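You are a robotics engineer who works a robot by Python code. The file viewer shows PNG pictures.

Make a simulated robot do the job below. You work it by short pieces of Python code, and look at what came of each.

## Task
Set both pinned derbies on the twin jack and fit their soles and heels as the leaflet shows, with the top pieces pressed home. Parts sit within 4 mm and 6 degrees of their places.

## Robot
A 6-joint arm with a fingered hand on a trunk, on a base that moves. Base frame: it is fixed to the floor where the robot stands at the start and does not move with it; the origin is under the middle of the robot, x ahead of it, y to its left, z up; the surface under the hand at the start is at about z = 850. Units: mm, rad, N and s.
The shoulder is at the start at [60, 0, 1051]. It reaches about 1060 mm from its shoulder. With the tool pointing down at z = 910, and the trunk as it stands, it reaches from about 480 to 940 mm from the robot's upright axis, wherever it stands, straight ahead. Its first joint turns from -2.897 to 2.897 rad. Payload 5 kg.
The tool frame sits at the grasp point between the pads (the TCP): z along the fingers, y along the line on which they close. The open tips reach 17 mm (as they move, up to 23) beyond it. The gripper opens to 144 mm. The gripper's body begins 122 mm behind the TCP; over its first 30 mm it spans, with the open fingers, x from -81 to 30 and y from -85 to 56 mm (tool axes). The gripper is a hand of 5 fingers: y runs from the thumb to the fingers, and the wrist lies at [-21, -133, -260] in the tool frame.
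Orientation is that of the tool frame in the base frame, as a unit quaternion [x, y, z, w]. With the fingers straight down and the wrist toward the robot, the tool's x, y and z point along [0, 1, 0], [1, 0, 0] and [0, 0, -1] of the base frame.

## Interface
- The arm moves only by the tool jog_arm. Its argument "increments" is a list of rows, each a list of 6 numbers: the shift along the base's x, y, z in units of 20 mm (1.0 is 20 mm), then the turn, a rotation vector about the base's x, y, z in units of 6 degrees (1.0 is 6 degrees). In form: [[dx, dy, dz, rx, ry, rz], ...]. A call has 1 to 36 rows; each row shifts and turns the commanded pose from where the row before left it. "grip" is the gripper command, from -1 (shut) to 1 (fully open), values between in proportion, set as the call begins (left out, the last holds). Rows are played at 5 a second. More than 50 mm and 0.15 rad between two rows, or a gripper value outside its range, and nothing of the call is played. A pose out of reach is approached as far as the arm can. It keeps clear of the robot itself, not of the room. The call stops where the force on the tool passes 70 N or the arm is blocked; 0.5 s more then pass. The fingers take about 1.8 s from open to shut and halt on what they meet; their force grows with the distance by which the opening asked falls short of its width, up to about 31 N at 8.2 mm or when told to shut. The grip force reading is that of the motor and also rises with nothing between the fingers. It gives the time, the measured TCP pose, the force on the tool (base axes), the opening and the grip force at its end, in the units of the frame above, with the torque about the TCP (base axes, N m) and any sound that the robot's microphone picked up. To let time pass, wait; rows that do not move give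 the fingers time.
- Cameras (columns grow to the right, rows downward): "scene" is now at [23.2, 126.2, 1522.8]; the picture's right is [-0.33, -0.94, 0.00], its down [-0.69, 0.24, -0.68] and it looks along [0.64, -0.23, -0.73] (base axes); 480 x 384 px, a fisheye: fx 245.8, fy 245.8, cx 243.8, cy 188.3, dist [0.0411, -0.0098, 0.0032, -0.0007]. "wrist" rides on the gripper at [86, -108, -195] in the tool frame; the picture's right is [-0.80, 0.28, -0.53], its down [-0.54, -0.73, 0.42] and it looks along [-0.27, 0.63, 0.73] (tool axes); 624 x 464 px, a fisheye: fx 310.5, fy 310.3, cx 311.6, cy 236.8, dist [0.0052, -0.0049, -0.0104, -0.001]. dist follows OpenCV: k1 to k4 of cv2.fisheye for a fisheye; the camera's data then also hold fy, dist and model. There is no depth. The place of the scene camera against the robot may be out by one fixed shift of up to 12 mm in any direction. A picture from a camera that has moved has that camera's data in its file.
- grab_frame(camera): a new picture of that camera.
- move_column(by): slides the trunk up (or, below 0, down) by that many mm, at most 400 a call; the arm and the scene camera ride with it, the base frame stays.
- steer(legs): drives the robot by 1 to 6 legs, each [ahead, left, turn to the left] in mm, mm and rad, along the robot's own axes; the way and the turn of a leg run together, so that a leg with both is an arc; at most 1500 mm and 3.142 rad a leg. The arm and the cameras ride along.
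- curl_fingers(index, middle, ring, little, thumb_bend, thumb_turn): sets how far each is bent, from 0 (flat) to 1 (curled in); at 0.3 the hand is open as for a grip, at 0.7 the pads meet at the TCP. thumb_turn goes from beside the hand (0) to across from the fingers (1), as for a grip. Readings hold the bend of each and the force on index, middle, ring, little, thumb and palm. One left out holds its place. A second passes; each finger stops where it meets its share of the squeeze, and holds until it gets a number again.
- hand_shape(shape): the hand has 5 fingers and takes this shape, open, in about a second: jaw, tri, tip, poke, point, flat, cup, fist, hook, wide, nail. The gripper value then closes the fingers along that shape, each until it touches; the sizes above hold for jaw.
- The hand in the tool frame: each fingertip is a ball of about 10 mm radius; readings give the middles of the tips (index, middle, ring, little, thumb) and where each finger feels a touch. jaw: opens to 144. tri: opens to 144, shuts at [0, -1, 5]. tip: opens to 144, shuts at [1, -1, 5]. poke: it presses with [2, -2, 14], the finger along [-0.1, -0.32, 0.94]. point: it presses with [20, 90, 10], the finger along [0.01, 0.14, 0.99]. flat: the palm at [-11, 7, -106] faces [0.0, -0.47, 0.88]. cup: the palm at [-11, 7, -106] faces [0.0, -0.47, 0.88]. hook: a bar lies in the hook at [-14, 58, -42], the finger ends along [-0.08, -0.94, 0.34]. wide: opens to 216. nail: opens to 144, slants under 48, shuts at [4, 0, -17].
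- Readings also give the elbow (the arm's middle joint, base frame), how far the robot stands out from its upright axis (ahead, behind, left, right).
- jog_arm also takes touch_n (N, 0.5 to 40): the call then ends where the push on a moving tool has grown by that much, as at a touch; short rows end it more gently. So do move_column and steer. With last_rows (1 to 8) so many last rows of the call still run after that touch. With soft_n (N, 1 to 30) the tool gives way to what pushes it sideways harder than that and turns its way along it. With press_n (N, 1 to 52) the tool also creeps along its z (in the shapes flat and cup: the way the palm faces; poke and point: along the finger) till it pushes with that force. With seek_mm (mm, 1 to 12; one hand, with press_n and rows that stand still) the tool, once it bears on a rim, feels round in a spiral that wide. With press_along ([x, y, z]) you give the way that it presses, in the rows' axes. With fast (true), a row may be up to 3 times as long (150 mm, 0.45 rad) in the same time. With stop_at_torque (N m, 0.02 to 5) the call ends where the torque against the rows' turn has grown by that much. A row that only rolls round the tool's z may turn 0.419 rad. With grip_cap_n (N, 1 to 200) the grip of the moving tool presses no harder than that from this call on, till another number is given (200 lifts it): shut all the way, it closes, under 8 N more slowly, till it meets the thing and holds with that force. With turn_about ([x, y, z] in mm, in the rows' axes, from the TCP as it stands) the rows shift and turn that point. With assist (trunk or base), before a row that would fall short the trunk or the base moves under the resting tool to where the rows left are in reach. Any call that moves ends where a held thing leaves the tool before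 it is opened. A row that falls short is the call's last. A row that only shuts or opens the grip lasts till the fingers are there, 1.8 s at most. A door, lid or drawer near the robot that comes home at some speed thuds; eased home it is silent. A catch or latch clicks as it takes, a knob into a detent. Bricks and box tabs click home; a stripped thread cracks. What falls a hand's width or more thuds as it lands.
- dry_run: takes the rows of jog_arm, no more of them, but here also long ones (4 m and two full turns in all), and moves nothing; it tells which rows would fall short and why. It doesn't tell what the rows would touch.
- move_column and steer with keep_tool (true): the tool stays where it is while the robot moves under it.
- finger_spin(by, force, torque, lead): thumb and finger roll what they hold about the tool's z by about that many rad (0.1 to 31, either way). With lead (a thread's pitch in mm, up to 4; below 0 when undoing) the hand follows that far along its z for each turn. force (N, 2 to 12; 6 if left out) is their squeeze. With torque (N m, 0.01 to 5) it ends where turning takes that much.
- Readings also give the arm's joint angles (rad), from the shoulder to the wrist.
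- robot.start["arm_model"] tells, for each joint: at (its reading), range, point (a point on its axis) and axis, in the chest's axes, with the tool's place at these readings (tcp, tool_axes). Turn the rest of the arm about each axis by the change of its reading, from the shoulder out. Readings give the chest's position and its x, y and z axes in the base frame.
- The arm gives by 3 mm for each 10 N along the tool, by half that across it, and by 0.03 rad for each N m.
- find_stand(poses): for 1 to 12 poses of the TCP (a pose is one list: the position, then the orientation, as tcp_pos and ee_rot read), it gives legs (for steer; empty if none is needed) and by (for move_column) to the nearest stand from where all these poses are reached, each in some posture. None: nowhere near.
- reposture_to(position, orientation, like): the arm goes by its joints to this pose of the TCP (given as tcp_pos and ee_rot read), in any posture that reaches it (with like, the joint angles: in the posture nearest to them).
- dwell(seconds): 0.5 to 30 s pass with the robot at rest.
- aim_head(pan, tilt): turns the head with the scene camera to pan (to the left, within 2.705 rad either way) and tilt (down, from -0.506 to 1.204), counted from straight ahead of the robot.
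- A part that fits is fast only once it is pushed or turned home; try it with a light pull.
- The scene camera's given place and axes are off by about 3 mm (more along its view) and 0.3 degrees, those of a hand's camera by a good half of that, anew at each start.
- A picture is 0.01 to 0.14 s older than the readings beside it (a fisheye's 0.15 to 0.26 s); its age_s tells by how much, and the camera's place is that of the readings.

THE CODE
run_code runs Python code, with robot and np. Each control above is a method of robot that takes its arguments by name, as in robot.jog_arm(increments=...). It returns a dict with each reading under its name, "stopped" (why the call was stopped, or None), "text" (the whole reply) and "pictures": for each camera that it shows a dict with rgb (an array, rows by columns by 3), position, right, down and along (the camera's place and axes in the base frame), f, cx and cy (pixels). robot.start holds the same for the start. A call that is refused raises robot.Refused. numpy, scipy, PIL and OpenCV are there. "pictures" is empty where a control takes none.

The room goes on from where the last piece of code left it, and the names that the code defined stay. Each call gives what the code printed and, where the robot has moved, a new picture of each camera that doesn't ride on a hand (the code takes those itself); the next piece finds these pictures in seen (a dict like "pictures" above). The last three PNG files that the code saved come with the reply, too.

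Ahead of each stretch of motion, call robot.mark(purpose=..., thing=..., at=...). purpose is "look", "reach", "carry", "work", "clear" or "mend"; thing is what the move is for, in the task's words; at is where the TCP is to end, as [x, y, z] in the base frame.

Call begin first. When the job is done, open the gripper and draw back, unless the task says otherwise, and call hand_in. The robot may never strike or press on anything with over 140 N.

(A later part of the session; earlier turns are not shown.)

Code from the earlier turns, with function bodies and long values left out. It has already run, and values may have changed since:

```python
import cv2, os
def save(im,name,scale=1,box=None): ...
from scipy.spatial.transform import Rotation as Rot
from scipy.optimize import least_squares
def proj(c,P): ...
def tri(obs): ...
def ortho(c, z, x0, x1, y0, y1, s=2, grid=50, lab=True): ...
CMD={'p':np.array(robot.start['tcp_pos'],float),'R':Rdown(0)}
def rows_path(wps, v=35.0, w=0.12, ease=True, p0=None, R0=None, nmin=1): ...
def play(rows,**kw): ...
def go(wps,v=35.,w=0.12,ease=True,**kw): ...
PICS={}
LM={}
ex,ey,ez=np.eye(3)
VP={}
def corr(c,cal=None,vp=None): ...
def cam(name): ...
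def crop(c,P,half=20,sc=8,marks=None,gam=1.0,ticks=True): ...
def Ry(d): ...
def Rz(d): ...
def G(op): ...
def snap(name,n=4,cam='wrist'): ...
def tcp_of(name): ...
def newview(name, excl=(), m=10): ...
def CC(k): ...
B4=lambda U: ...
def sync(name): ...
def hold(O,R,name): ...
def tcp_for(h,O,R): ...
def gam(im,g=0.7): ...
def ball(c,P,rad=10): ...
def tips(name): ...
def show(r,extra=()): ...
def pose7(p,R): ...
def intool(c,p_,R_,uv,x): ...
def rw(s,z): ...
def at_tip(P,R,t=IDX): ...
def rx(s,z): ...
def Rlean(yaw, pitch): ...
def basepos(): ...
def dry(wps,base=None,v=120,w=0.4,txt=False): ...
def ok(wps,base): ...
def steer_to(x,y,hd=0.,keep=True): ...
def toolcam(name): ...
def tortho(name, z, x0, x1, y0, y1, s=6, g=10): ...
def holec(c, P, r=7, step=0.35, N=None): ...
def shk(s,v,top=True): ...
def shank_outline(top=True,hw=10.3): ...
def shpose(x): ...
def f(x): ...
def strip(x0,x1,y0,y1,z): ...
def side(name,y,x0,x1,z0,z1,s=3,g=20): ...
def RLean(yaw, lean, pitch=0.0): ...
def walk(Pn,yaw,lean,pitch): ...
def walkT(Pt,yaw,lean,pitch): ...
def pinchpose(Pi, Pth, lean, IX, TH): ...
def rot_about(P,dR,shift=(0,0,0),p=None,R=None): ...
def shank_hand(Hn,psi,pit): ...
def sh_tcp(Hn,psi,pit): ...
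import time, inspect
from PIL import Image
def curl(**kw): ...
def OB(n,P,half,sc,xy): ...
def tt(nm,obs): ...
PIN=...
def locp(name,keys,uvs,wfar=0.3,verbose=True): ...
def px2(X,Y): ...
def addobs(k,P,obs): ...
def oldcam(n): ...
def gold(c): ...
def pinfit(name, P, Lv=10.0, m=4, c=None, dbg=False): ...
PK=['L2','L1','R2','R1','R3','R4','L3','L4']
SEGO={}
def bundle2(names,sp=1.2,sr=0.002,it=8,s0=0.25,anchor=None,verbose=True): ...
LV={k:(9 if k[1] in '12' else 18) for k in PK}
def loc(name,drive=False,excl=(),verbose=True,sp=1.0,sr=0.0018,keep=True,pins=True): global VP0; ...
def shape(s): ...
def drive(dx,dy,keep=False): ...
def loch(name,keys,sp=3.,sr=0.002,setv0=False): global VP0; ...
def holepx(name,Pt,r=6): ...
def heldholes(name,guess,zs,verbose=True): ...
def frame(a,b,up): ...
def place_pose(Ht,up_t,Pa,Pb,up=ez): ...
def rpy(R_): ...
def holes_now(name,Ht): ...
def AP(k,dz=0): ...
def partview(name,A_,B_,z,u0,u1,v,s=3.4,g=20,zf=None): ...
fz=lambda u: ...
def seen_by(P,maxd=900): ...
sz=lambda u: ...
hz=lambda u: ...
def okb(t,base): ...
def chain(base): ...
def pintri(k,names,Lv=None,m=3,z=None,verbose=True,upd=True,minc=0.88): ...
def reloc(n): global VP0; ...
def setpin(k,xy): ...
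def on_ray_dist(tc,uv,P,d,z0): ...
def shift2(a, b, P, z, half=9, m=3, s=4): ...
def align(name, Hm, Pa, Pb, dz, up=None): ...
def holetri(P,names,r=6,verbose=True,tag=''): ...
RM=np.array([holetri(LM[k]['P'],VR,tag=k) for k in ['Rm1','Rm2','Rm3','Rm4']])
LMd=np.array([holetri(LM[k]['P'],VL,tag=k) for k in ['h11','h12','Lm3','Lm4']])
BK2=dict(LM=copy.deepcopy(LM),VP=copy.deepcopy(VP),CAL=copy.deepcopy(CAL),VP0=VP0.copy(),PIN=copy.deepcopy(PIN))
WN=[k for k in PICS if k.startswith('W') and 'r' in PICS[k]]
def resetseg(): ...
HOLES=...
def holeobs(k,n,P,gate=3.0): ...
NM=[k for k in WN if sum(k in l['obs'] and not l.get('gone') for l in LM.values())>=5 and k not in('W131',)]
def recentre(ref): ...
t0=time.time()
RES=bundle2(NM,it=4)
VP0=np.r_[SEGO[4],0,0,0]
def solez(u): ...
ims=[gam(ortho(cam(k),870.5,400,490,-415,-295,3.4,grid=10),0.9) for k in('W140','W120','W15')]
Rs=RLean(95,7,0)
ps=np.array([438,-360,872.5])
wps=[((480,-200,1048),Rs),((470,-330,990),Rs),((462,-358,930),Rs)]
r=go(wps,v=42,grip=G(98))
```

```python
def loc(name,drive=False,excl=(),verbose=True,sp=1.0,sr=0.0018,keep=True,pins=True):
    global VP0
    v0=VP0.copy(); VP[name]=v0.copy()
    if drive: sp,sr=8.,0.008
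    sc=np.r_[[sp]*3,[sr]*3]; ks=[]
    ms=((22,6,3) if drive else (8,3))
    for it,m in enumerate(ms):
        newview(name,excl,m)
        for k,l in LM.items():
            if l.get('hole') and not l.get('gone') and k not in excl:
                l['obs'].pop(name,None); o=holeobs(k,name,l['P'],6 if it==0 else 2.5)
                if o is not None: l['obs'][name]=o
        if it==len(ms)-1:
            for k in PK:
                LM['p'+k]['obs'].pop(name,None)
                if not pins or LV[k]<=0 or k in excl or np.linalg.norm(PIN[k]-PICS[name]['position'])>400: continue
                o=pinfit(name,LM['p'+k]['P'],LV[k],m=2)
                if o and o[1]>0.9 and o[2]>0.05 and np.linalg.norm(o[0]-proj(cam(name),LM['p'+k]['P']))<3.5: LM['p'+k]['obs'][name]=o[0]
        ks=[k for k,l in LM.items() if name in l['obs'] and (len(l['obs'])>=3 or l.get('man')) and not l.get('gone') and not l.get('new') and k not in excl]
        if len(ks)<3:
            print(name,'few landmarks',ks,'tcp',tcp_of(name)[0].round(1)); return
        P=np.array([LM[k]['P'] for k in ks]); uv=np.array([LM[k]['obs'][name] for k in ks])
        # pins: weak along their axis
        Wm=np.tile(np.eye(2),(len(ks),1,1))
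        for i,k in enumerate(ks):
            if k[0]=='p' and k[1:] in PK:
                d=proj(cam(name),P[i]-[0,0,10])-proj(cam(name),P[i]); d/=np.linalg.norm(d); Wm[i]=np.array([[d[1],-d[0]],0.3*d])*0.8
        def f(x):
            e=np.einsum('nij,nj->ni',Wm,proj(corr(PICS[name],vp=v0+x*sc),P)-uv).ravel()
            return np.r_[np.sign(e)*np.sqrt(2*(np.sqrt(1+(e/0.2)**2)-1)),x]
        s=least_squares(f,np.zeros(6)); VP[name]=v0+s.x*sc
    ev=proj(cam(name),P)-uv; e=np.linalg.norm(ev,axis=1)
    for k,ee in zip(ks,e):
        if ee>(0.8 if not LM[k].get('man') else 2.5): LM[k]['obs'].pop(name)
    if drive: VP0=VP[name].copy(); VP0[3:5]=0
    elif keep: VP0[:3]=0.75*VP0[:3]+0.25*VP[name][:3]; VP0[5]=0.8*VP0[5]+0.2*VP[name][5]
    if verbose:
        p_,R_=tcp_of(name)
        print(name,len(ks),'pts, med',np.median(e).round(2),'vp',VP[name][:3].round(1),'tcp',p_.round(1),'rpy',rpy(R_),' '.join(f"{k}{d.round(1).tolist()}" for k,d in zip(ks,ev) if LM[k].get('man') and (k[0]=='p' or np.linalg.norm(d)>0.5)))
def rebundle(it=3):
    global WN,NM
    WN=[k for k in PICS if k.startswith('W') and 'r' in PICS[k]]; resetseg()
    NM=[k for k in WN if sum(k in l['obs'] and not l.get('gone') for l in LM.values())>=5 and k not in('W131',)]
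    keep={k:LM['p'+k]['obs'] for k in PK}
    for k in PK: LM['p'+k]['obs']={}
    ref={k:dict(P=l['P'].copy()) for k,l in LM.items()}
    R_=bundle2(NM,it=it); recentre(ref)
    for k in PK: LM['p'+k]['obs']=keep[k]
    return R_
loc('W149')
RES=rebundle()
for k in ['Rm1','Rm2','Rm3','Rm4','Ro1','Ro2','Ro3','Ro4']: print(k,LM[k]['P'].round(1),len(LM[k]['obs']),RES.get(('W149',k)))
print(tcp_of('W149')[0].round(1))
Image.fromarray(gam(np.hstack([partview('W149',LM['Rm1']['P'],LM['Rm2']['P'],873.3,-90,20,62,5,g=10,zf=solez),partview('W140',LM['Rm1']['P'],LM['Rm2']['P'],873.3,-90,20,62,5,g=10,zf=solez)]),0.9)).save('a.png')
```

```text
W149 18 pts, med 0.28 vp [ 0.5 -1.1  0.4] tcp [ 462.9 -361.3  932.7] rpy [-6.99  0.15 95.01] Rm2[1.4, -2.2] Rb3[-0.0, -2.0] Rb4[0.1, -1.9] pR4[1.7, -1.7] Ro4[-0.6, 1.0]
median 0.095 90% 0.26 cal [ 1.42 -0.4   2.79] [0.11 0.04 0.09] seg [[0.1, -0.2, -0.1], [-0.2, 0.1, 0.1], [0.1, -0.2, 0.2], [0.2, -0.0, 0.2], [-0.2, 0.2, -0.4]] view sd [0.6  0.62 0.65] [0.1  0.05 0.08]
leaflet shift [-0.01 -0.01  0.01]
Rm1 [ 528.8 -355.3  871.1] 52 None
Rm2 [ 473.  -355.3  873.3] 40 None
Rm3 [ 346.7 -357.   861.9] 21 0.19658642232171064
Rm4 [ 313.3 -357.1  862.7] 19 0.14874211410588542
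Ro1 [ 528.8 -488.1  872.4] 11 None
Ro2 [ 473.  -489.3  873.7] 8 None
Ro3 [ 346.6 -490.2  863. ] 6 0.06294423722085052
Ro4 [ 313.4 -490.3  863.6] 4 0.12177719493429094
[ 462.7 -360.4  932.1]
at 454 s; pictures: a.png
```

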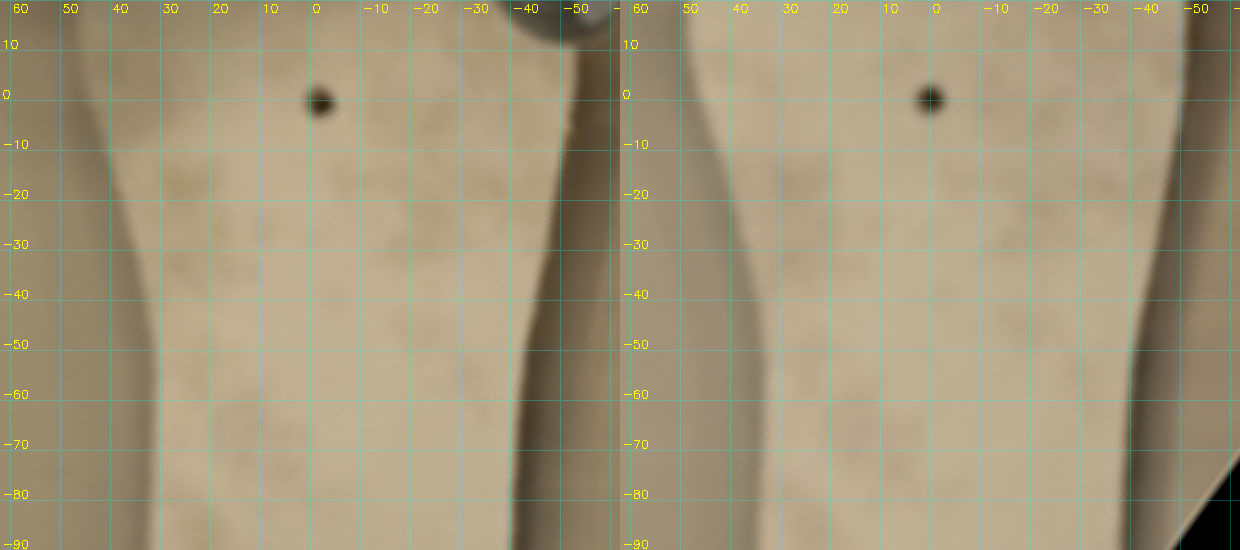

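```python
def Jproj(c,P): return np.stack([(proj(c,P+e*0.1)-proj(c,P-e*0.1))/0.2 for e in np.eye(3)],1)
def lmcov(k,skip=None):
    l=LM[k]; A_=np.eye(3)/20**2; pos=[]
    for n in l['obs']:
        if n==skip or n not in VP: continue
        q=PICS[n]['position']; dup=sum(np.linalg.norm(q-x)<60 for x in pos); pos.append(q)
        if dup>=2: continue
        J=Jproj(CC(n),l['P']); A_=A_+J.T@J/0.35**2
    return np.linalg.inv(A_)
def loc(name,drive=False,excl=(),verbose=True,sp=1.0,sr=0.0018,keep=True,pins=True):
    global VP0
    v0=VP0.copy(); VP[name]=v0.copy()
    if drive: sp,sr=8.,0.008
    sc=np.r_[[sp]*3,[sr]*3]; ks=[]; cov={}
    ms=((22,6,3) if drive else (8,3))
    for it,m in enumerate(ms):
        newview(name,excl,m)
        for k,l in LM.items():
            if l.get('hole') and not l.get('gone') and k not in excl:
                l['obs'].pop(name,None); o=holeobs(k,name,l['P'],6 if it==0 else 4)
                if o is not None: l['obs'][name]=o
        if it==len(ms)-1:
            for k in PK:
                LM['p'+k]['obs'].pop(name,None)
                if not pins or LV[k]<=0 or k in excl or np.linalg.norm(PIN[k]-PICS[name]['position'])>400: continue
                o=pinfit(name,LM['p'+k]['P'],LV[k],m=2)
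                if o and o[1]>0.9 and o[2]>0.05 and np.linalg.norm(o[0]-proj(cam(name),LM['p'+k]['P']))<3.5: LM['p'+k]['obs'][name]=o[0]
        ks=[k for k,l in LM.items() if name in l['obs'] and (len(l['obs'])>=3 or l.get('man')) and not l.get('gone') and not l.get('new') and k not in excl]
        if len(ks)<3:
            print(name,'few landmarks',ks,'tcp',tcp_of(name)[0].round(1)); return
        P=np.array([LM[k]['P'] for k in ks]); uv=np.array([LM[k]['obs'][name] for k in ks]); c=cam(name)
        Wm=np.zeros((len(ks),2,2))
        for i,k in enumerate(ks):
            J=Jproj(c,P[i])
            if k[0]=='p' and k[1:] in PK: Cp=np.diag([0.3,0.3,1.5])**2
            else:
                if k not in cov: cov[k]=lmcov(k,name)
                Cp=cov[k]
            Wm[i]=np.linalg.inv(np.linalg.cholesky(J@Cp@J.T+np.eye(2)*(0.25 if LM[k].get('man') else 0.17)**2))
        def f(x):
            e=np.einsum('nij,nj->ni',Wm,proj(corr(PICS[name],vp=v0+x*sc),P)-uv).ravel()
            return np.r_[np.sign(e)*np.sqrt(4*(np.sqrt(1+e**2/2)-1)),x]
        s=least_squares(f,np.zeros(6)); VP[name]=v0+s.x*sc
    ev=proj(cam(name),P)-uv; e=np.linalg.norm(ev,axis=1)
    for k,ee in zip(ks,e):
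        if ee>(0.9 if not LM[k].get('man') else 3.5): LM[k]['obs'].pop(name)
    if drive: VP0=VP[name].copy(); VP0[3:5]=0
    elif keep: VP0[:3]=0.75*VP0[:3]+0.25*VP[name][:3]; VP0[5]=0.8*VP0[5]+0.2*VP[name][5]
    if verbose:
        p_,R_=tcp_of(name); sd_=np.sqrt(np.diag(np.linalg.inv(s.jac.T@s.jac)))[:3]*sp
        print(name,len(ks),'pts, med',np.median(e).round(2),'vp',VP[name][:3].round(1),'sd',sd_.round(1),'tcp',p_.round(1),'rpy',rpy(R_),' '.join(f"{k}{d.round(1).tolist()}" for k,d in zip(ks,ev) if LM[k].get('man') and (k[0]=='p' or np.linalg.norm(d)>0.6)))
loc('W149',keep=False)
c=cam('W149'); m_=c.pop('mask')
for k in ['Rm1','Rm2','Ro2','Rb3','Rb4']:
    o=holec(c,LM[k]['P'],6); print(k,o and (o[0]-proj(c,LM[k]['P'])).round(1)); 
    if o and k!='Rm1': LM[k]['obs']['W149']=o[0]
RES=rebundle(4)
for k in ['Rm1','Rm2','Rm3','Rm4','Ro1','Ro2','Ro3','Ro4','Rb3','Rb4']: print(k,LM[k]['P'].round(1),len(LM[k]['obs']),RES.get(('W149',k)))
print(tcp_of('W149')[0].round(1))
```

```text
W149 20 pts, med 0.23 vp [0.5 1.5 0.1] sd [0.2 0.2 0.3] tcp [ 462.9 -358.7  932.4] rpy [-7.01  0.14 94.85] Rm3[-1.5, 1.6] Rm4[-1.8, 1.4] pR4[0.7, -2.0] Ro3[-1.1, 1.9] Ro4[-1.3, 1.9]
Rm1 [-1.5  3.9]
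Rm2 [-0.3  0.1]
Ro2 None
Rb3 [0.4 0.3]
Rb4 [0.2 0.2]
median 0.095 90% 0.26 cal [ 1.49 -0.41  2.73] [0.12 0.04 0.09] seg [[0.1, -0.3, -0.1], [-0.1, 0.1, 0.1], [0.1, -0.2, 0.2], [0.2, -0.0, 0.2], [-0.2, 0.4, -0.4]] view sd [0.61 0.63 0.65] [0.1  0.05 0.08]
leaflet shift [ 0.   -0.01  0.07]
Rm1 [ 528.7 -355.4  871.1] 52 None
Rm2 [ 472.9 -355.4  873.3] 41 0.3174709913202439
Rm3 [ 346.7 -356.9  862.1] 21 1.972612699597088
Rm4 [ 313.3 -356.9  863. ] 19 1.9076313029984315
Ro1 [ 528.8 -488.2  872.4] 11 None
Ro2 [ 473.  -489.2  873.9] 8 None
Ro3 [ 346.5 -488.5  864.2] 6 0.054188456805789945
Ro4 [ 313.3 -488.6  864.8] 4 0.2323815219481619
Rb3 [ 642.8 -422.1  864.9] 28 0.4102383576968949
Rb4 [ 643.1 -389.2  864.8] 33 0.2514418070837364
[ 462.8 -358.9  932.5]
at 454 s; pictures: none, as the robot has not moved
```

```python
for k in ['Rm3','Rm4']:
    LM[k]['obs'].pop('W140',None); LM[k]['P']=tri([(cam(n),LM[k]['obs'][n]) for n in LM[k]['obs'] if n in('W111','W115','W120','W149')])[0]; print(k,LM[k]['P'].round(1))
sync('W149')
ps=np.array([438,-359.8,872.3])
r=go([(ps+[4,0,22],Rs),(ps+[0,0,8],Rs),(ps,Rs)],v=14); show(r,['fingertips','touch'])
snap('W150',n=6); loc('W150'); print(tips('W150')[[0,1,4]].round(1))
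save(PICS['W150'],'a.png',2)
```

```text
Rm3 [ 347.1 -355.5  863.1]
Rm4 [ 313.8 -355.7  864.1]
tcp_pos: [438.4, -358.2, 871.0] | wrist_force: [-1.0, 0.6, -0.1] | torque: [-0.03, 0.01, -0.01] | opening: 95.5 | grasp_force: 0.1 | fingertips: [[12.8, 58.5, 6.9], [-11.8, 58.7, 5.2], [-34.4, -10.2, -79.1], [-51.9, -11.0, -88.0], [-0.2, -60.3, 4.2]]
W150 29 pts, med 0.17 vp [-0.3  0.5  0.1] sd [0.1 0.1 0.3] tcp [ 438.8 -358.3  870.6] rpy [-6.65  0.6  94.83] pR2[-1.4, 0.7]
[[ 422.  -301.1  861.6]
 [ 446.1 -298.9  866.2]
 [ 444.5 -418.4  867.1]]
at 456 s; pictures: scene, a.png
```

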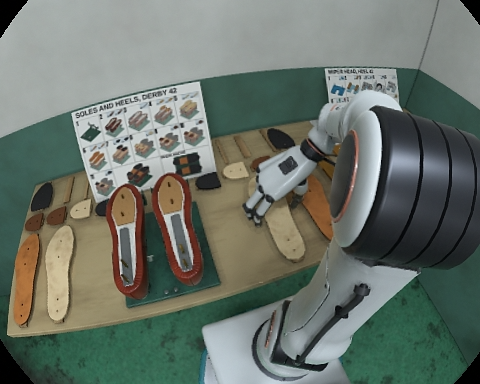

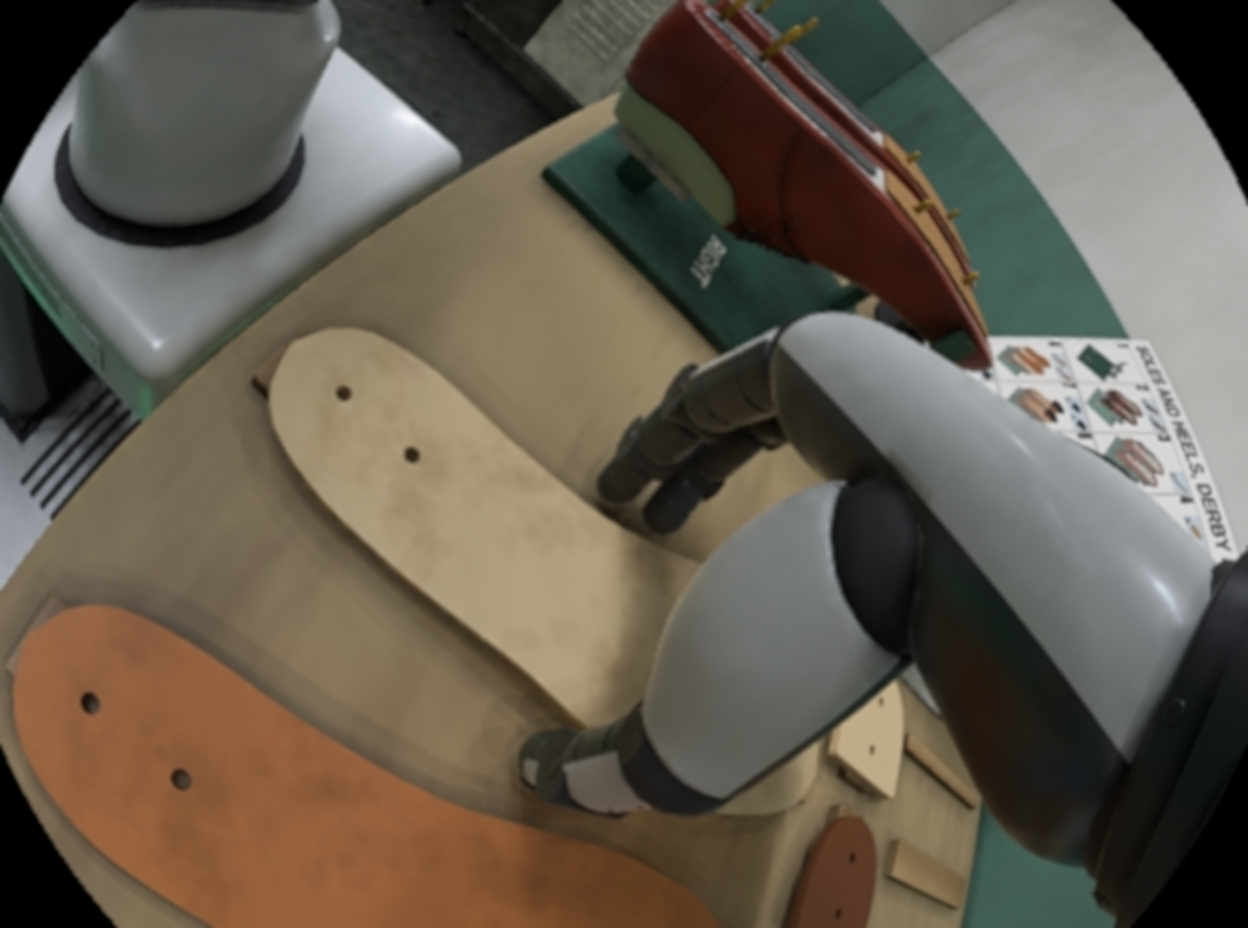

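```python
sync('W150')
r=go([((438.6,-359.8,873.0),RLean(95,7,0.3))],v=3,ease=False)
r=play(np.zeros((4,6)),grip=G(60),grip_cap_n=13); show(r,['fingertips','touch','finger forces'])
snap('W151',n=6); loc('W151',excl=('Rm1','Rm2','Rm3','Rm4')); print(tips('W151')[[0,1,4]].round(1))
p_,R_=tcp_of('W151'); print([(p_+R_@np.array(t)).round(1) for t in r['touch'] if t])
save(PICS['W151'],'a.png',2)
```

```text
tcp_pos: [438.3, -358.2, 871.1] | wrist_force: [-0.8, 0.0, 0.0] | torque: [-0.06, -0.04, -0.01] | opening: 74.4 | grasp_force: 13.0 | fingertips: [[12.0, 46.7, 4.4], [-12.8, 49.1, 6.2], [-35.8, -8.3, -91.8], [-52.3, -8.2, -98.8], [0.6, -49.5, 4.1]] | touch: [[12.8, 38.5, 5.0], [-13.0, 42.0, 5.0], None, None, [-2.5, -41.6, 4.1]] | finger forces: [4.9, 7.7, 0.0, 0.0, 12.1, 0.0]
W151 27 pts, med 0.18 vp [-0.3  0.4  0. ] sd [0.1 0.1 0.3] tcp [ 438.7 -358.4  870.6] rpy [-6.72  0.59 94.8 ] pR2[-1.5, 0.8]
[[ 423.4 -312.9  864.4]
 [ 448.  -308.4  865.4]
 [ 442.7 -407.8  867. ]]
[array([ 423.4, -321.1,  863.8]), array([ 448.6, -315.4,  866.7]), array([ 445.1, -399.6,  867.3])]
at 458 s; pictures: scene, a.png
```

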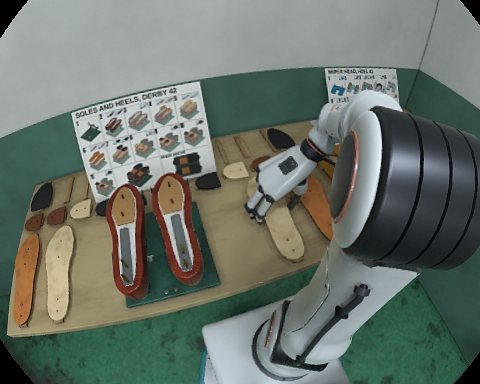

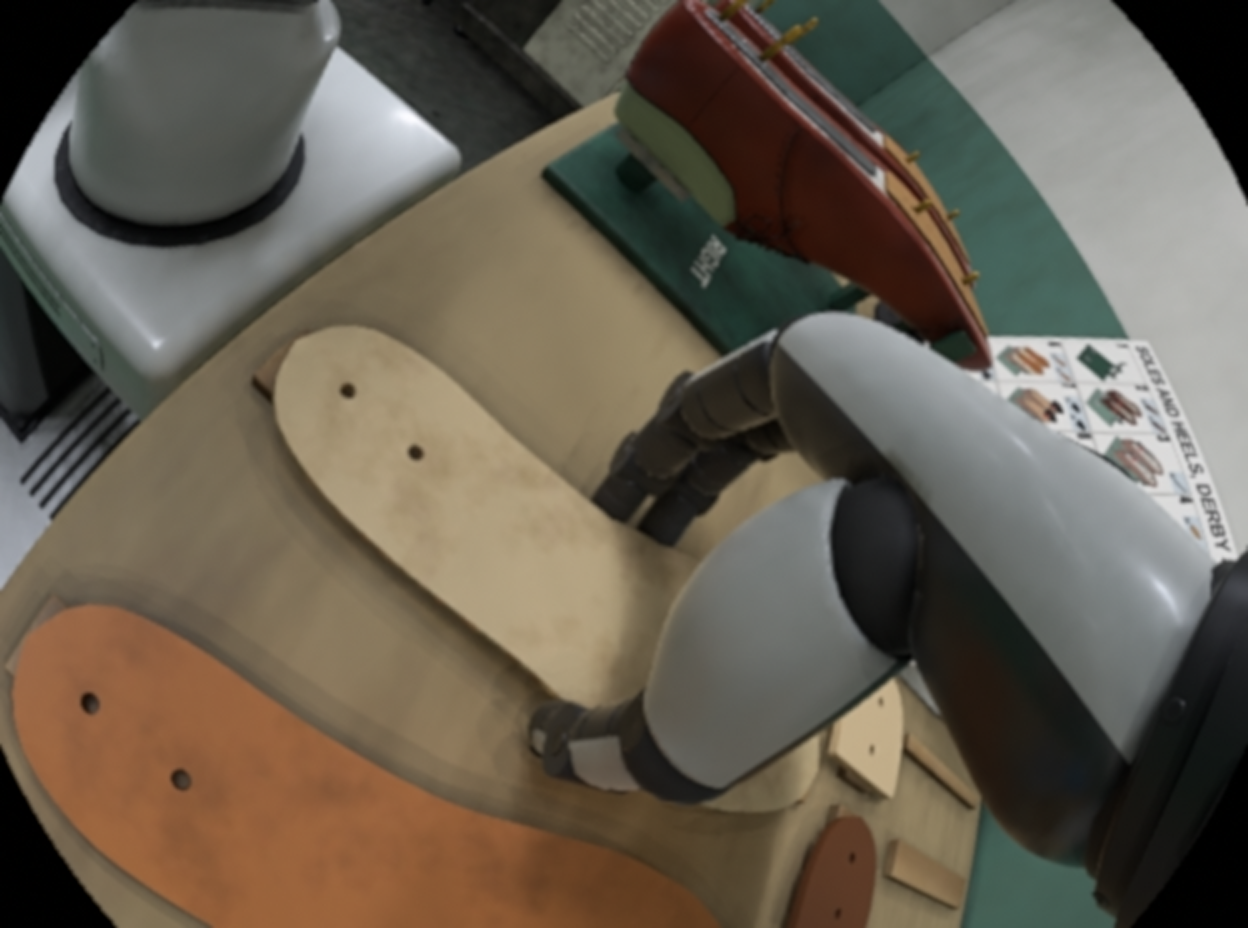

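```python
from scipy.interpolate import splprep,splev
from scipy.ndimage import gaussian_filter1d
def mkoutline(tab,step=4.):
    pts=[(u,l) for u,l,r_ in tab]+[(u,r_) for u,l,r_ in tab[::-1][1:-1]]; pts=np.array(pts+[pts[0]],float)
    tck,_=splprep(pts.T,s=0,per=1); q=np.array(splev(np.linspace(0,1,4000),tck)).T
    s=np.r_[0,np.cumsum(np.linalg.norm(np.diff(q,axis=0),axis=1))]; t=np.arange(0,s[-1]-step/2,step)
    return np.c_[np.interp(t,s,q[:,0]),np.interp(t,s,q[:,1])]
def normals(O2):
    d=np.roll(O2,-1,0)-np.roll(O2,1,0); d/=np.linalg.norm(d,axis=1)[:,None]; n=np.c_[d[:,1],-d[:,0]]
    return n if np.sum(n*(O2-O2.mean(0)))>0 else -n
def edges(c,M,O,R,rng=3.5,thr=10):
    # offset along the outward normal (mm) of the part's edge, per outline point; nan where unseen
    O2=M['out']; N2=normals(O2); t=np.arange(-rng-3,rng+2.01,0.25); d=np.c_[-N2[:,1],N2[:,0]]
    pr=[];okk=np.ones(len(O2),bool)
    for a in (-1.2,0,1.2):
        q=O2[:,None]+N2[:,None]*t[None,:,None]+a*d[:,None]; Q3=np.dstack([q,M['z'](q[...,0])]); uv=proj(c,O+Q3@R.T).astype(np.float32)
        okk&=(uv[...,0]>3).all(1)&(uv[...,0]<620).all(1)&(uv[...,1]>3).all(1)&(uv[...,1]<460).all(1)&(np.hypot(uv[...,0]-312,uv[...,1]-237)<318).all(1)
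        mk=c.get('hm',HM2)[np.clip(uv[...,1],0,463).astype(int),np.clip(uv[...,0],0,623).astype(int)]; okk&=~mk.any(1)
        pr.append(cv2.remap(c['rgb'].astype(np.float32),uv[...,0],uv[...,1],cv2.INTER_CUBIC))
    pr=np.mean(pr,0); g=np.linalg.norm(gaussian_filter1d(pr,2.0,axis=1,order=1),axis=2)*4
    off=np.full(len(O2),np.nan); w_=np.zeros(len(O2)); i0,i1=np.searchsorted(t,-rng),np.searchsorted(t,rng)
    for i in np.where(okk)[0]:
        gi=g[i]; mx=gi[i0:i1].max()
        pk=[j for j in range(i0,i1) if gi[j]>=gi[j-1] and gi[j]>gi[j+1] and gi[j]>0.45*mx and gi[j]>thr]
        if not pk: continue
        j=pk[0]; off[i]=t[j]+0.25*(gi[j-1]-gi[j+1])/2/(gi[j-1]-2*gi[j]+gi[j+1]); w_[i]=gi[j]
    return off,w_
def handmask(name,grow=3):
    # body of the hand plus the finger chains
    tc=toolcam(name); m=BODY.copy(); ft=np.array(PICS[name]['r']['fingertips'])
    for i,(rad,kn) in {0:(10,[15,62,-75]),1:(10,[-10,62,-75]),4:(13,[-15,-70,-70])}.items():
        mid=(ft[i]+kn)/2+[0,np.sign(kn[1])*10,4]
        for a,b in((ft[i],mid),(mid,np.array(kn,float))):
            for s in np.linspace(0,1,8):
                P=a+(b-a)*s; u=proj(tc,P); cv2.circle(m,(int(u[0]),int(u[1])),int(310*(rad+(4 if i==4 else 1.5)*min(1,2*s+(a is not ft[i])))/np.linalg.norm(P-tc['position']))+grow,1,-1)
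    return m.astype(bool)
BODY=np.zeros((464,624),np.uint8)
cv2.fillPoly(BODY,[(np.array([(640,700),(650,640),(685,560),(740,510),(800,480),(765,400),(765,335),(810,303),(860,305),(960,350),(1100,450),(1248,540),(1248,928),(1090,928),(1080,875),(1020,850),(960,770),(915,680),(830,745),(720,810),(660,810),(630,770)])/2).astype(np.int32)],1)
HM2=BODY.astype(bool)
def pcam(name):
    c=dict(cam(name)); c['hm']=handmask(name); c.pop('mask',None); return c
def pfit(name,M,O,R,sp=(3,3,2),sr=(0.03,0.015,0.03),it=3,verbose=True,useh=True,thr=10):
    # pose of a part from holes and outline; prior round (O,R) about M['ctr']
    c=pcam(name); O0,R0=O.copy(),R.copy(); ctr=np.array(M['ctr'],float); sc=np.r_[sp,sr]; x=np.zeros(6)
    def pose(x):
        y=x*sc; Rn=R0@Rot.from_rotvec(y[3:]).as_matrix(); return O0+R0@(ctr+y[:3])-Rn@ctr,Rn
    N2=normals(M['out'])
    for t in range(it):
        O,R=pose(x); off,w_=edges(c,M,O,R,rng=[4,2.5,1.8,1.8,1.8][t],thr=thr); k=~np.isnan(off)
        Q3=np.c_[M['out'],M['z'](M['out'][:,0])][k]; N3=np.c_[N2,np.zeros(len(N2))][k]
        ue=proj(c,O+(Q3+N3*off[k,None])@R.T); tn=proj(c,O+(Q3+np.cross(ez,N3))@R.T)-proj(c,O+Q3@R.T); tn/=np.linalg.norm(tn,axis=1)[:,None]+1e-9; nn=np.c_[tn[:,1],-tn[:,0]]
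        hq=[];hu=[]
        for q in (M['holes'] if useh else []):
            Pw=O+R@q; u=proj(c,Pw)
            if not(6<u[0]<618 and 6<u[1]<458) or c['hm'][int(u[1])-4:int(u[1])+5,int(u[0])-4:int(u[0])+5].any(): continue
            o=holec(c,Pw,6.5)
            if o and o[1]>M.get('hc',20) and 3<o[2]<8.5 and np.linalg.norm(o[0]-u)<(7 if t==0 else 2.5): hq.append(q); hu.append(o[0])
        hq=np.array(hq).reshape(-1,3); hu=np.array(hu).reshape(-1,2)
        def f(x):
            O_,R_=pose(x); e=np.r_[np.sum((proj(c,O_+Q3@R_.T)-ue)*nn,1)/0.7,((proj(c,O_+hq@R_.T)-hu)/0.3).ravel()]
            return np.r_[np.sign(e)*np.sqrt(2*(np.sqrt(1+e**2*2)-1)/2),x]
        s=least_squares(f,x); x=s.x
    O,R=pose(x); e=np.sum((proj(c,O+Q3@R.T)-ue)*nn,1)
    if verbose: print(name,'edges',k.sum(),'med',np.median(np.abs(e)).round(2),'holes',(proj(c,O+hq@R.T)-hu).round(1).tolist(),'change',(x*sc)[:3].round(2),np.degrees((x*sc)[3:]).round(2),'O',O.round(1),'rpy',Rot.from_matrix(R).as_euler('xyz',degrees=True).round(2))
    M['last']=(ue,e)
    return O,R
def pdraw(name,M,O,R,half=None,sc=2,box=None,g=0.8,extra=()):
    c=pcam(name); im=gam(cv2.resize(c['rgb'],None,fx=sc,fy=sc,interpolation=cv2.INTER_CUBIC),g).copy()
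    Q3=np.c_[M['out'],M['z'](M['out'][:,0])]
    for u in proj(c,O+Q3@R.T):
        if 0<u[0]<623 and 0<u[1]<463 and not c['hm'][int(u[1]),int(u[0])]: cv2.circle(im,tuple(((u+.5)*sc*16-8).astype(int).tolist()),16,(0,0,255),-1,cv2.LINE_AA,4)
    for u in proj(c,O+np.array(M['holes']).reshape(-1,3)@R.T): cv2.circle(im,tuple(((u+.5)*sc*16-8).astype(int).tolist()),20,(0,255,0),-1,cv2.LINE_AA,4)
    for P in extra: cv2.polylines(im,[((proj(c,np.array(P))+.5)*sc*16-8).astype(np.int32)],False,(255,0,0),1,cv2.LINE_AA,4)
    if box: im=im[box[1]*sc:box[3]*sc,box[0]*sc:box[2]*sc]
    return im
def refine(M,views,rng=3,sm=1.5):
    for it in range(2):
        offs=[]
        for n,O,R in views:
            o,w_=edges(pcam(n),M,O,R,rng=rng if it==0 else 1.8); offs.append(o)
        offs=np.array(offs); v=(~np.isnan(offs)).any(0); o=np.zeros(len(v)); o[v]=np.nanmedian(offs[:,v],0)
        o=gaussian_filter1d(o*v,sm,mode='wrap')/(gaussian_filter1d(v*1.,sm,mode='wrap')+0.05)
        M['out']=M['out']+normals(M['out'])*o[:,None]
    print('refined',v.sum(),'of',len(v),'spread',np.nanmedian(np.abs(offs-o)).round(2))
tabM=[(121.5,0,0),(118,12,-12),(110,22,-21),(100,29,-28.5),(80,39,-38),(60,45.5,-46.5),(40,48.5,-50),(20,48.5,-51),(0,45.5,-50),(-10,42.5,-48.5),(-20,39.5,-46.5),(-30,37,-44.5),(-40,35,-42.5),(-50,34,-41),(-60,34,-40),(-80,35,-38.5),(-100,35.5,-37.5),(-120,36,-36.5),(-140,35.5,-35.5),(-160,32,-32),(-175,22,-22),(-183,10,-10),(-185.5,0,0)]
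def solez(u): return np.interp(u,[-190,-159.6,-126.3,-97,-65,-32,0,25,56,80,100,122],[-9.7,-9.9,-10.4,-9.9,-7.2,-3.0,0,0.2,-2.2,-5.8,-9,-12.5])
HQ=np.array([(55.9,0,-2.2),(0,0,0),(-126.2,0,-10.4),(-159.5,0,-9.9)])
ML=dict(out=mkoutline(tabM),z=solez,holes=HQ,ctr=(-35,0,-3))
Ob=np.array([472.9,-355.4,873.3]); Rb=np.eye(3)
refine(ML,[(n,Ob,Rb) for n in('W140','W149','W150','W141')])
for n in ('W140','W149','W150'): pfit(n,ML,Ob,Rb)
Og,Rg=pfit('W151',ML,Ob,Rb)
Image.fromarray(pdraw('W151',ML,Og,Rg,sc=3,box=(110,140,460,440))).save('a.png')
```

```text
refined 173 of 173 spread 0.1
W140 edges 131 med 0.08 holes [[0.1, 0.1], [0.0, -0.0], [-0.1, -0.0]] change [ 0.18  0.21 -0.3 ] [ 0.03 -0.35 -0.3 ] O [ 473.1 -355.4  873.2] rpy [ 0.03 -0.35 -0.3 ]
W149 edges 108 med 0.06 holes [[0.0, -0.0], [-0.1, 0.1], [-0.2, -0.0]] change [-0.06 -0.04 -0.24] [ 0.14  0.1  -0.02] O [ 472.9 -355.5  873. ] rpy [ 0.14  0.1  -0.02]
W150 edges 85 med 0.08 holes [[-0.0, 0.1], [-0.3, -0.2]] change [ 0.13 -0.38  0.74] [-0.19 -0.3  -0.19] O [ 473.  -355.9  874.2] rpy [-0.19 -0.3  -0.19]
W151 edges 83 med 0.07 holes [[0.0, 0.1], [-0.3, -0.1]] change [0.57 1.15 1.  ] [ 0.04 -0.3  -0.21] O [ 473.5 -354.4  874.5] rpy [ 0.04 -0.3  -0.21]
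at 458 s; pictures: a.png
```

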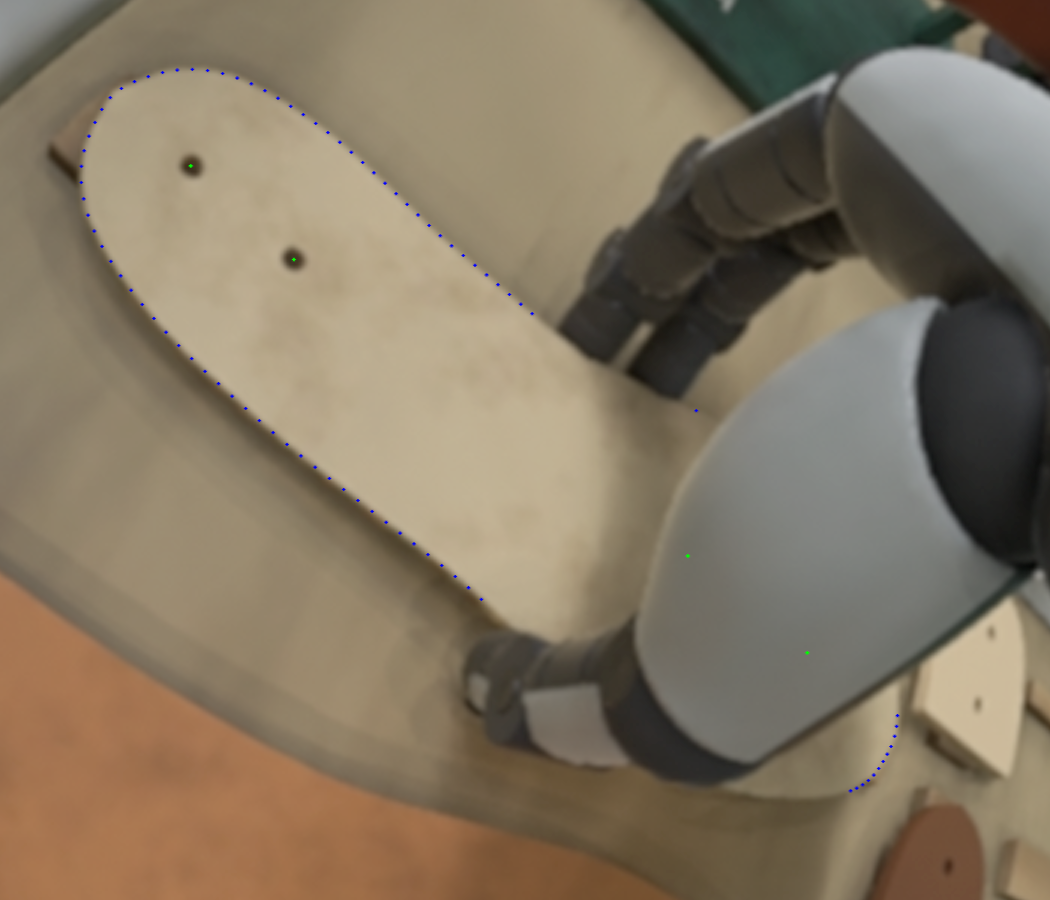

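```python
hS=hold(Og,Rg,'W151')
for k in ['Rm1','Rm2','Rm3','Rm4']: LM[k]['gone']=True
def shoepose(s,top2,dz=0.):
    # pose of a sole (origin hole 2, top face) over shoe s
    P=np.array([PIN[s+k] for k in '1234']); a,b=np.polyfit(P[:,0],P[:,1],1); yaw=np.degrees(np.arctan(a))
    R_=Rz(yaw)@Ry(-1.05); x0=np.mean(P[:,0]-(HQ@R_.T)[:,0])
    return np.array([x0,a*x0+b,top2+dz]),R_
Os,Rs_=shoepose('L',997.5); print(Os,(Os+HQ@Rs_.T).round(1),[PIN['L'+k].round(1) for k in '1234'])
pS,RS=tcp_for(hS,Os,Rs_); print(pS.round(1),rpy(RS))
robot.mark(purpose='carry',thing='midsole for the left shoe',at=pS.tolist())
sync('W151'); p0=CMD['p'].copy()
r=play(rows_path([(p0+[0,0,16],CMD['R'])],v=6,ease=False))
wps=[(p0+[-4,10,110],RS),((428,-260,1066),RS),((424,-65,1066),RS)]
if not r['stopped']: r=go(wps,v=36)
show(r,['touch','finger forces'])
snap('W152',n=6); loc('W152')
p_,R_=tcp_of('W152'); O1,R1_=pfit('W152',ML,p_+R_@hS[0],R_@hS[1])
Image.fromarray(pdraw('W152',ML,O1,R1_)).save('a.png')
c=cam('W152')
Image.fromarray(np.hstack([crop(c,AP(k,-12),20,7,gam=0.8,marks=[(np.array([AP(k),AP(k,-32)]),(255,0,0),'l')]) for k in ('L3','L4','R3','R4')])).save('b.png')
```

```text
[456.51604466  22.79720698 997.5       ] [[512.4  22.2 996.3]
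 [456.5  22.8 997.5]
 [330.5  24.2 984.8]
 [297.2  24.6 984.7]] [array([ 511.9,   22.3, 1000.7]), array([ 456.5,   22.6, 1001.6]), array([ 330.7,   24.3, 1009.2]), array([ 297.6,   24.6, 1010. ])]
[421.8  19.1 993.2] [-7.46  0.69 94.35]
tcp_pos: [424.9, -63.0, 1066.6] | wrist_force: [-0.4, 0.8, -0.8] | torque: [0.02, -0.01, -0.02] | opening: 74.2 | grasp_force: 13.5 | touch: [[12.7, 39.5, 5.5], [-12.4, 42.0, 6.2], None, None, [-2.2, -40.7, 5.3]] | finger forces: [4.7, 7.4, 0.0, 0.1, 11.7, 0.0]
W152 19 pts, med 0.09 vp [-0.5  1.4 -0. ] sd [0.3 0.3 0.3] tcp [ 424.6  -62.8 1066.4] rpy [-7.35  0.54 94.29] pR3[-0.1, -0.7] pR4[-1.4, 1.1]
W152 edges 76 med 0.14 holes [[0.0, -0.1], [-0.4, -0.3]] change [ 0.56 -0.57  1.21] [-0.14  1.92  0.1 ] O [ 460.   -59.6 1070.7] rpy [-0.01  0.99 -0.62]
at 463 s; pictures: scene, a.png, b.png
```

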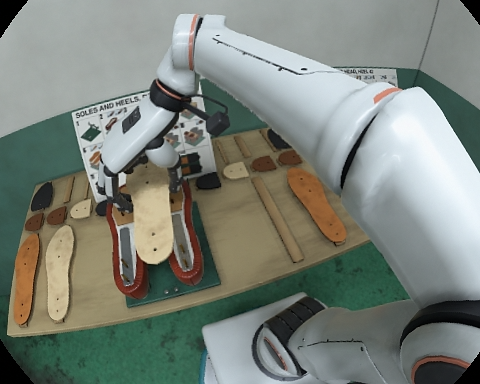

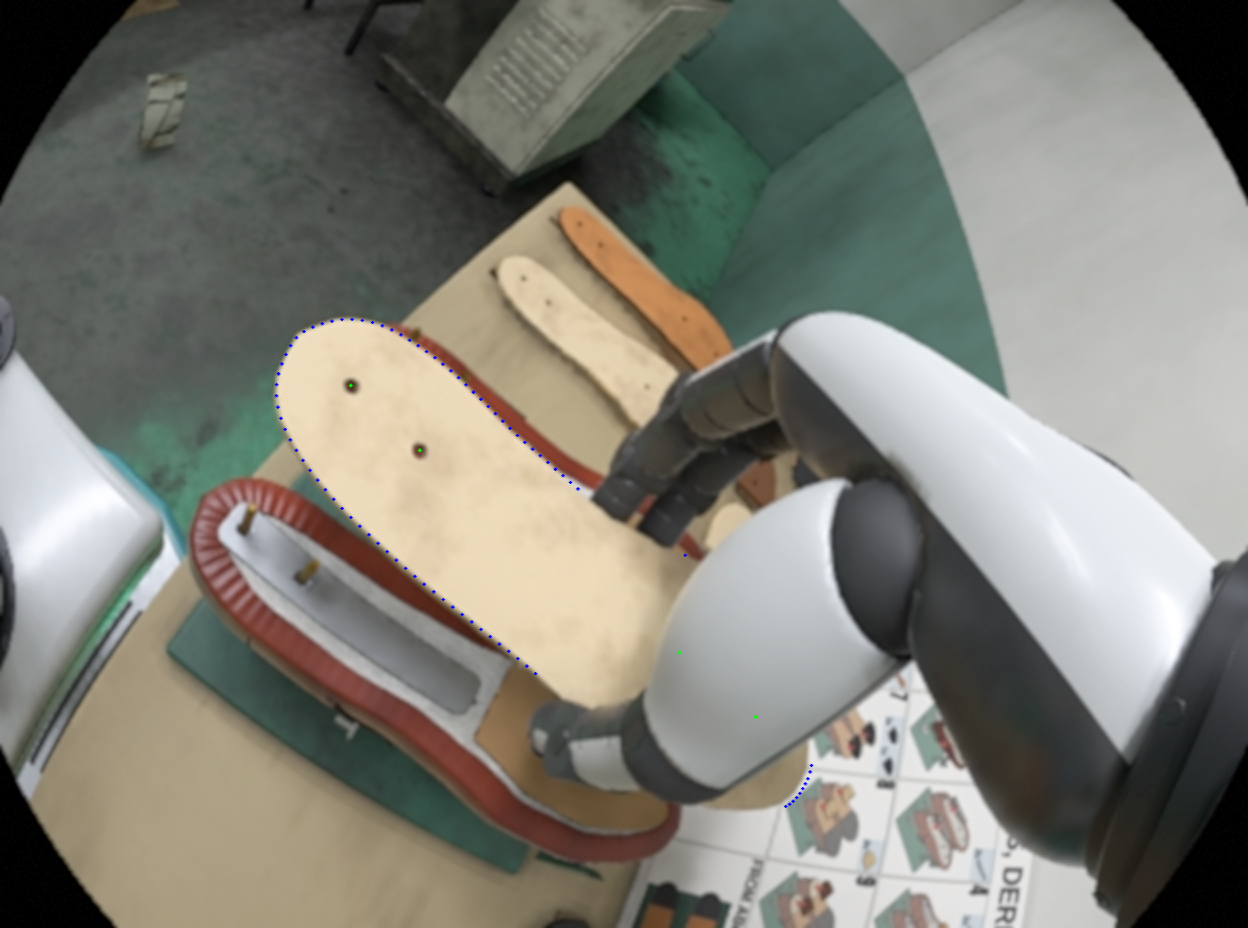

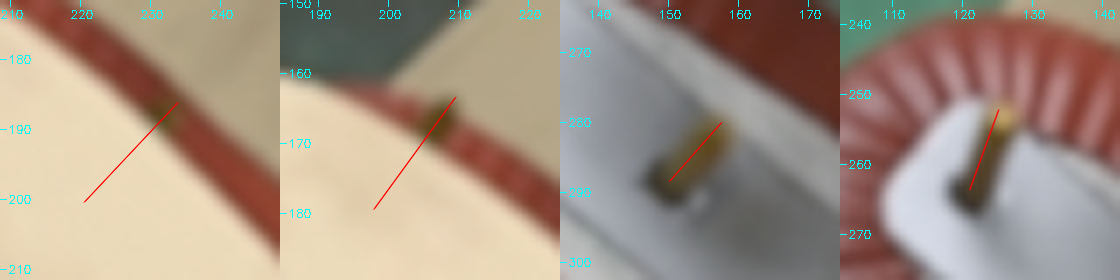

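```python
O1,R1_=pfit('W152',ML,O1,R1_); O1,R1_=pfit('W152',ML,O1,R1_)
hS=hold(O1,R1_,'W152')
Oh,Rh=shoepose('L',997.5,dz=1013+4.3+5-984.7); pH,RH=tcp_for(hS,Oh,Rh); print(pH.round(1),rpy(RH))
def goabs(wps,**kw):
    # waypoints in the map frame; the commanded pose stays the robot's own, shifted by the present frame offset
    return go(wps,**kw)
sync('W152')
r=go([(pH+[1,-16,18],RH),(pH,RH)],v=18); show(r,['touch','finger forces'])
snap('W153',n=6); loc('W153',excl=('L1','L2','L3','L4'))
p_,R_=tcp_of('W153'); O1,R1_=pfit('W153',ML,p_+R_@hS[0],R_@hS[1])
print((O1+HQ@R1_.T).round(1),[PIN['L'+k][:2].round(1) for k in '1234'])
Image.fromarray(pdraw('W153',ML,O1,R1_,extra=[(AP(k,8),AP(k,-12)) for k in('L1','L2','L3','L4')])).save('a.png')
```

```text
W152 edges 77 med 0.13 holes [[0.1, -0.0], [-0.4, -0.2]] change [ 0.16  0.67 -1.28] [0.13 0.7  0.4 ] O [ 460.2  -58.7 1069. ] rpy [ 0.14  1.69 -0.22]
W152 edges 77 med 0.12 holes [[0.1, 0.0], [-0.3, -0.2]] change [ 0.02  0.   -0.02] [-0.02  0.03  0.01] O [ 460.2  -58.7 1069. ] rpy [ 0.12  1.72 -0.21]
[ 421.1   19.  1030.8] [-10.11   0.88  93.81]
tcp_pos: [419.6, 18.6, 1029.3] | wrist_force: [0.3, 0.3, -1.4] | torque: [0.04, -0.03, 0.01] | opening: 74.4 | grasp_force: 13.5 | touch: [[13.7, 39.9, 5.0], [-12.9, 41.9, 5.2], None, None, [-1.7, -40.5, 5.6]] | finger forces: [4.7, 7.4, 0.1, 0.1, 11.7, 0.0]
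W153 25 pts, med 0.17 vp [ 0.1 -0.3  1. ] sd [0.2 0.1 0.3] tcp [ 420.9   17.6 1029.5] rpy [-10.08   1.11  93.67] pR2[-1.1, -0.6] pR3[-0.2, -0.7] pR4[-0.7, -0.7]
W153 edges 79 med 0.09 holes [[0.1, 0.0], [-0.5, -0.1]] change [ 0.09 -0.24 -0.07] [-0.42  0.17  0.  ] O [ 456.5   21.2 1033.6] rpy [-0.65 -0.87 -0.8 ]
[[ 512.4   20.4 1032.2]
 [ 456.5   21.2 1033.6]
 [ 330.4   22.8 1021.2]
 [ 297.1   23.3 1021.2]] [array([511.9,  22.3]), array([456.5,  22.6]), array([330.7,  24.3]), array([297.6,  24.6])]
at 464 s; pictures: scene, a.png
```

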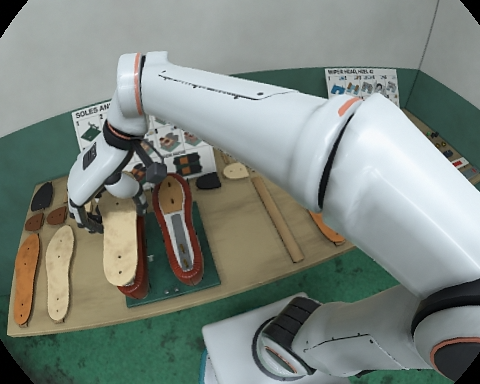

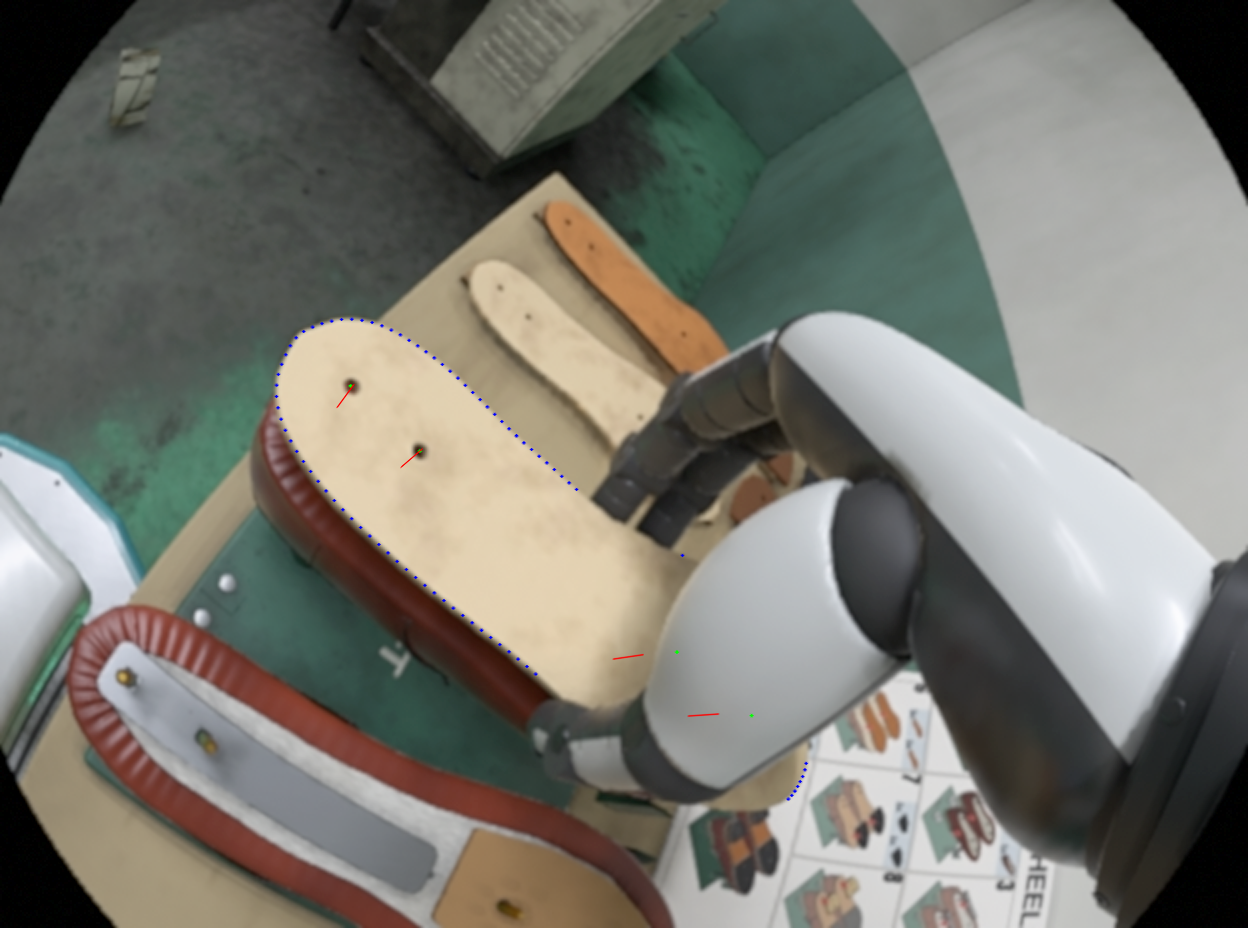

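```python
def solecorr(name,O,R,s,dz,lim=None):
    Hw=O+HQ@R.T; P=np.array([PIN[s+k] for k in '1234'])
    a0=np.polyfit(Hw[:,0],Hw[:,1],1)[0]; a1=np.polyfit(P[:,0],P[:,1],1)[0]; a=np.degrees(a1-a0)
    sh=np.r_[(P.mean(0)-Hw.mean(0))[:2],-dz]; print('shift',sh.round(1),'turn',round(a,2),'z',Hw[:,2].round(1))
    p_,R_=tcp_of(name); return rot_about(Hw.mean(0),Rz(a),sh,p_,R_)
hS=hold(O1,R1_,'W153')
sync('W153'); pa,Ra=solecorr('W153',O1,R1_,'L',2)
r=go([(pa,Ra)],v=2,ease=False)
r=go([(pa+[0,0,-17],Ra)],v=3,touch_n=4,ease=False); show(r,['touch','finger forces'])
snap('W154',n=6); loc('W154',excl=('L1','L2','L3','L4'))
p_,R_=tcp_of('W154'); O1,R1_=pfit('W154',ML,p_+R_@hS[0],R_@hS[1],useh=False)
print((O1+HQ@R1_.T).round(1))
Image.fromarray(pdraw('W154',ML,O1,R1_,sc=3,box=(110,140,460,440))).save('a.png')
```

```text
shift [ 0.1  1.5 -2. ] turn 0.11 z [1032.2 1033.6 1021.2 1021.2]
tcp_pos: [420.5, 20.5, 1013.8] | wrist_force: [0.5, 0.4, 0.2] | torque: [-0.01, 0.03, -0.01] | opening: 74.6 | grasp_force: 13.0 | touch: [[11.8, 38.9, 5.9], [-13.1, 40.8, 4.8], None, None, [-2.3, -40.9, 3.4]] | finger forces: [4.2, 8.2, 0.0, 0.1, 12.1, 0.1]
W154 24 pts, med 0.16 vp [-0.6  0.6 -2.2] sd [0.2 0.1 0.3] tcp [ 421.1   19.4 1010.9] rpy [-10.05   0.95  93.7 ] pR3[-0.4, -0.9] pR4[-0.5, -0.8]
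W154 edges 81 med 0.12 holes [] change [ 0.2  -0.31  0.66] [-0.02 -1.39  0.4 ] O [ 456.8   22.9 1016.4] rpy [-0.53 -2.21 -0.35]
[[ 512.7   22.5 1016.4]
 [ 456.8   22.9 1016.4]
 [ 331.1   23.6 1001.2]
 [ 297.8   23.8 1000.4]]
at 467 s; pictures: scene, a.png
```

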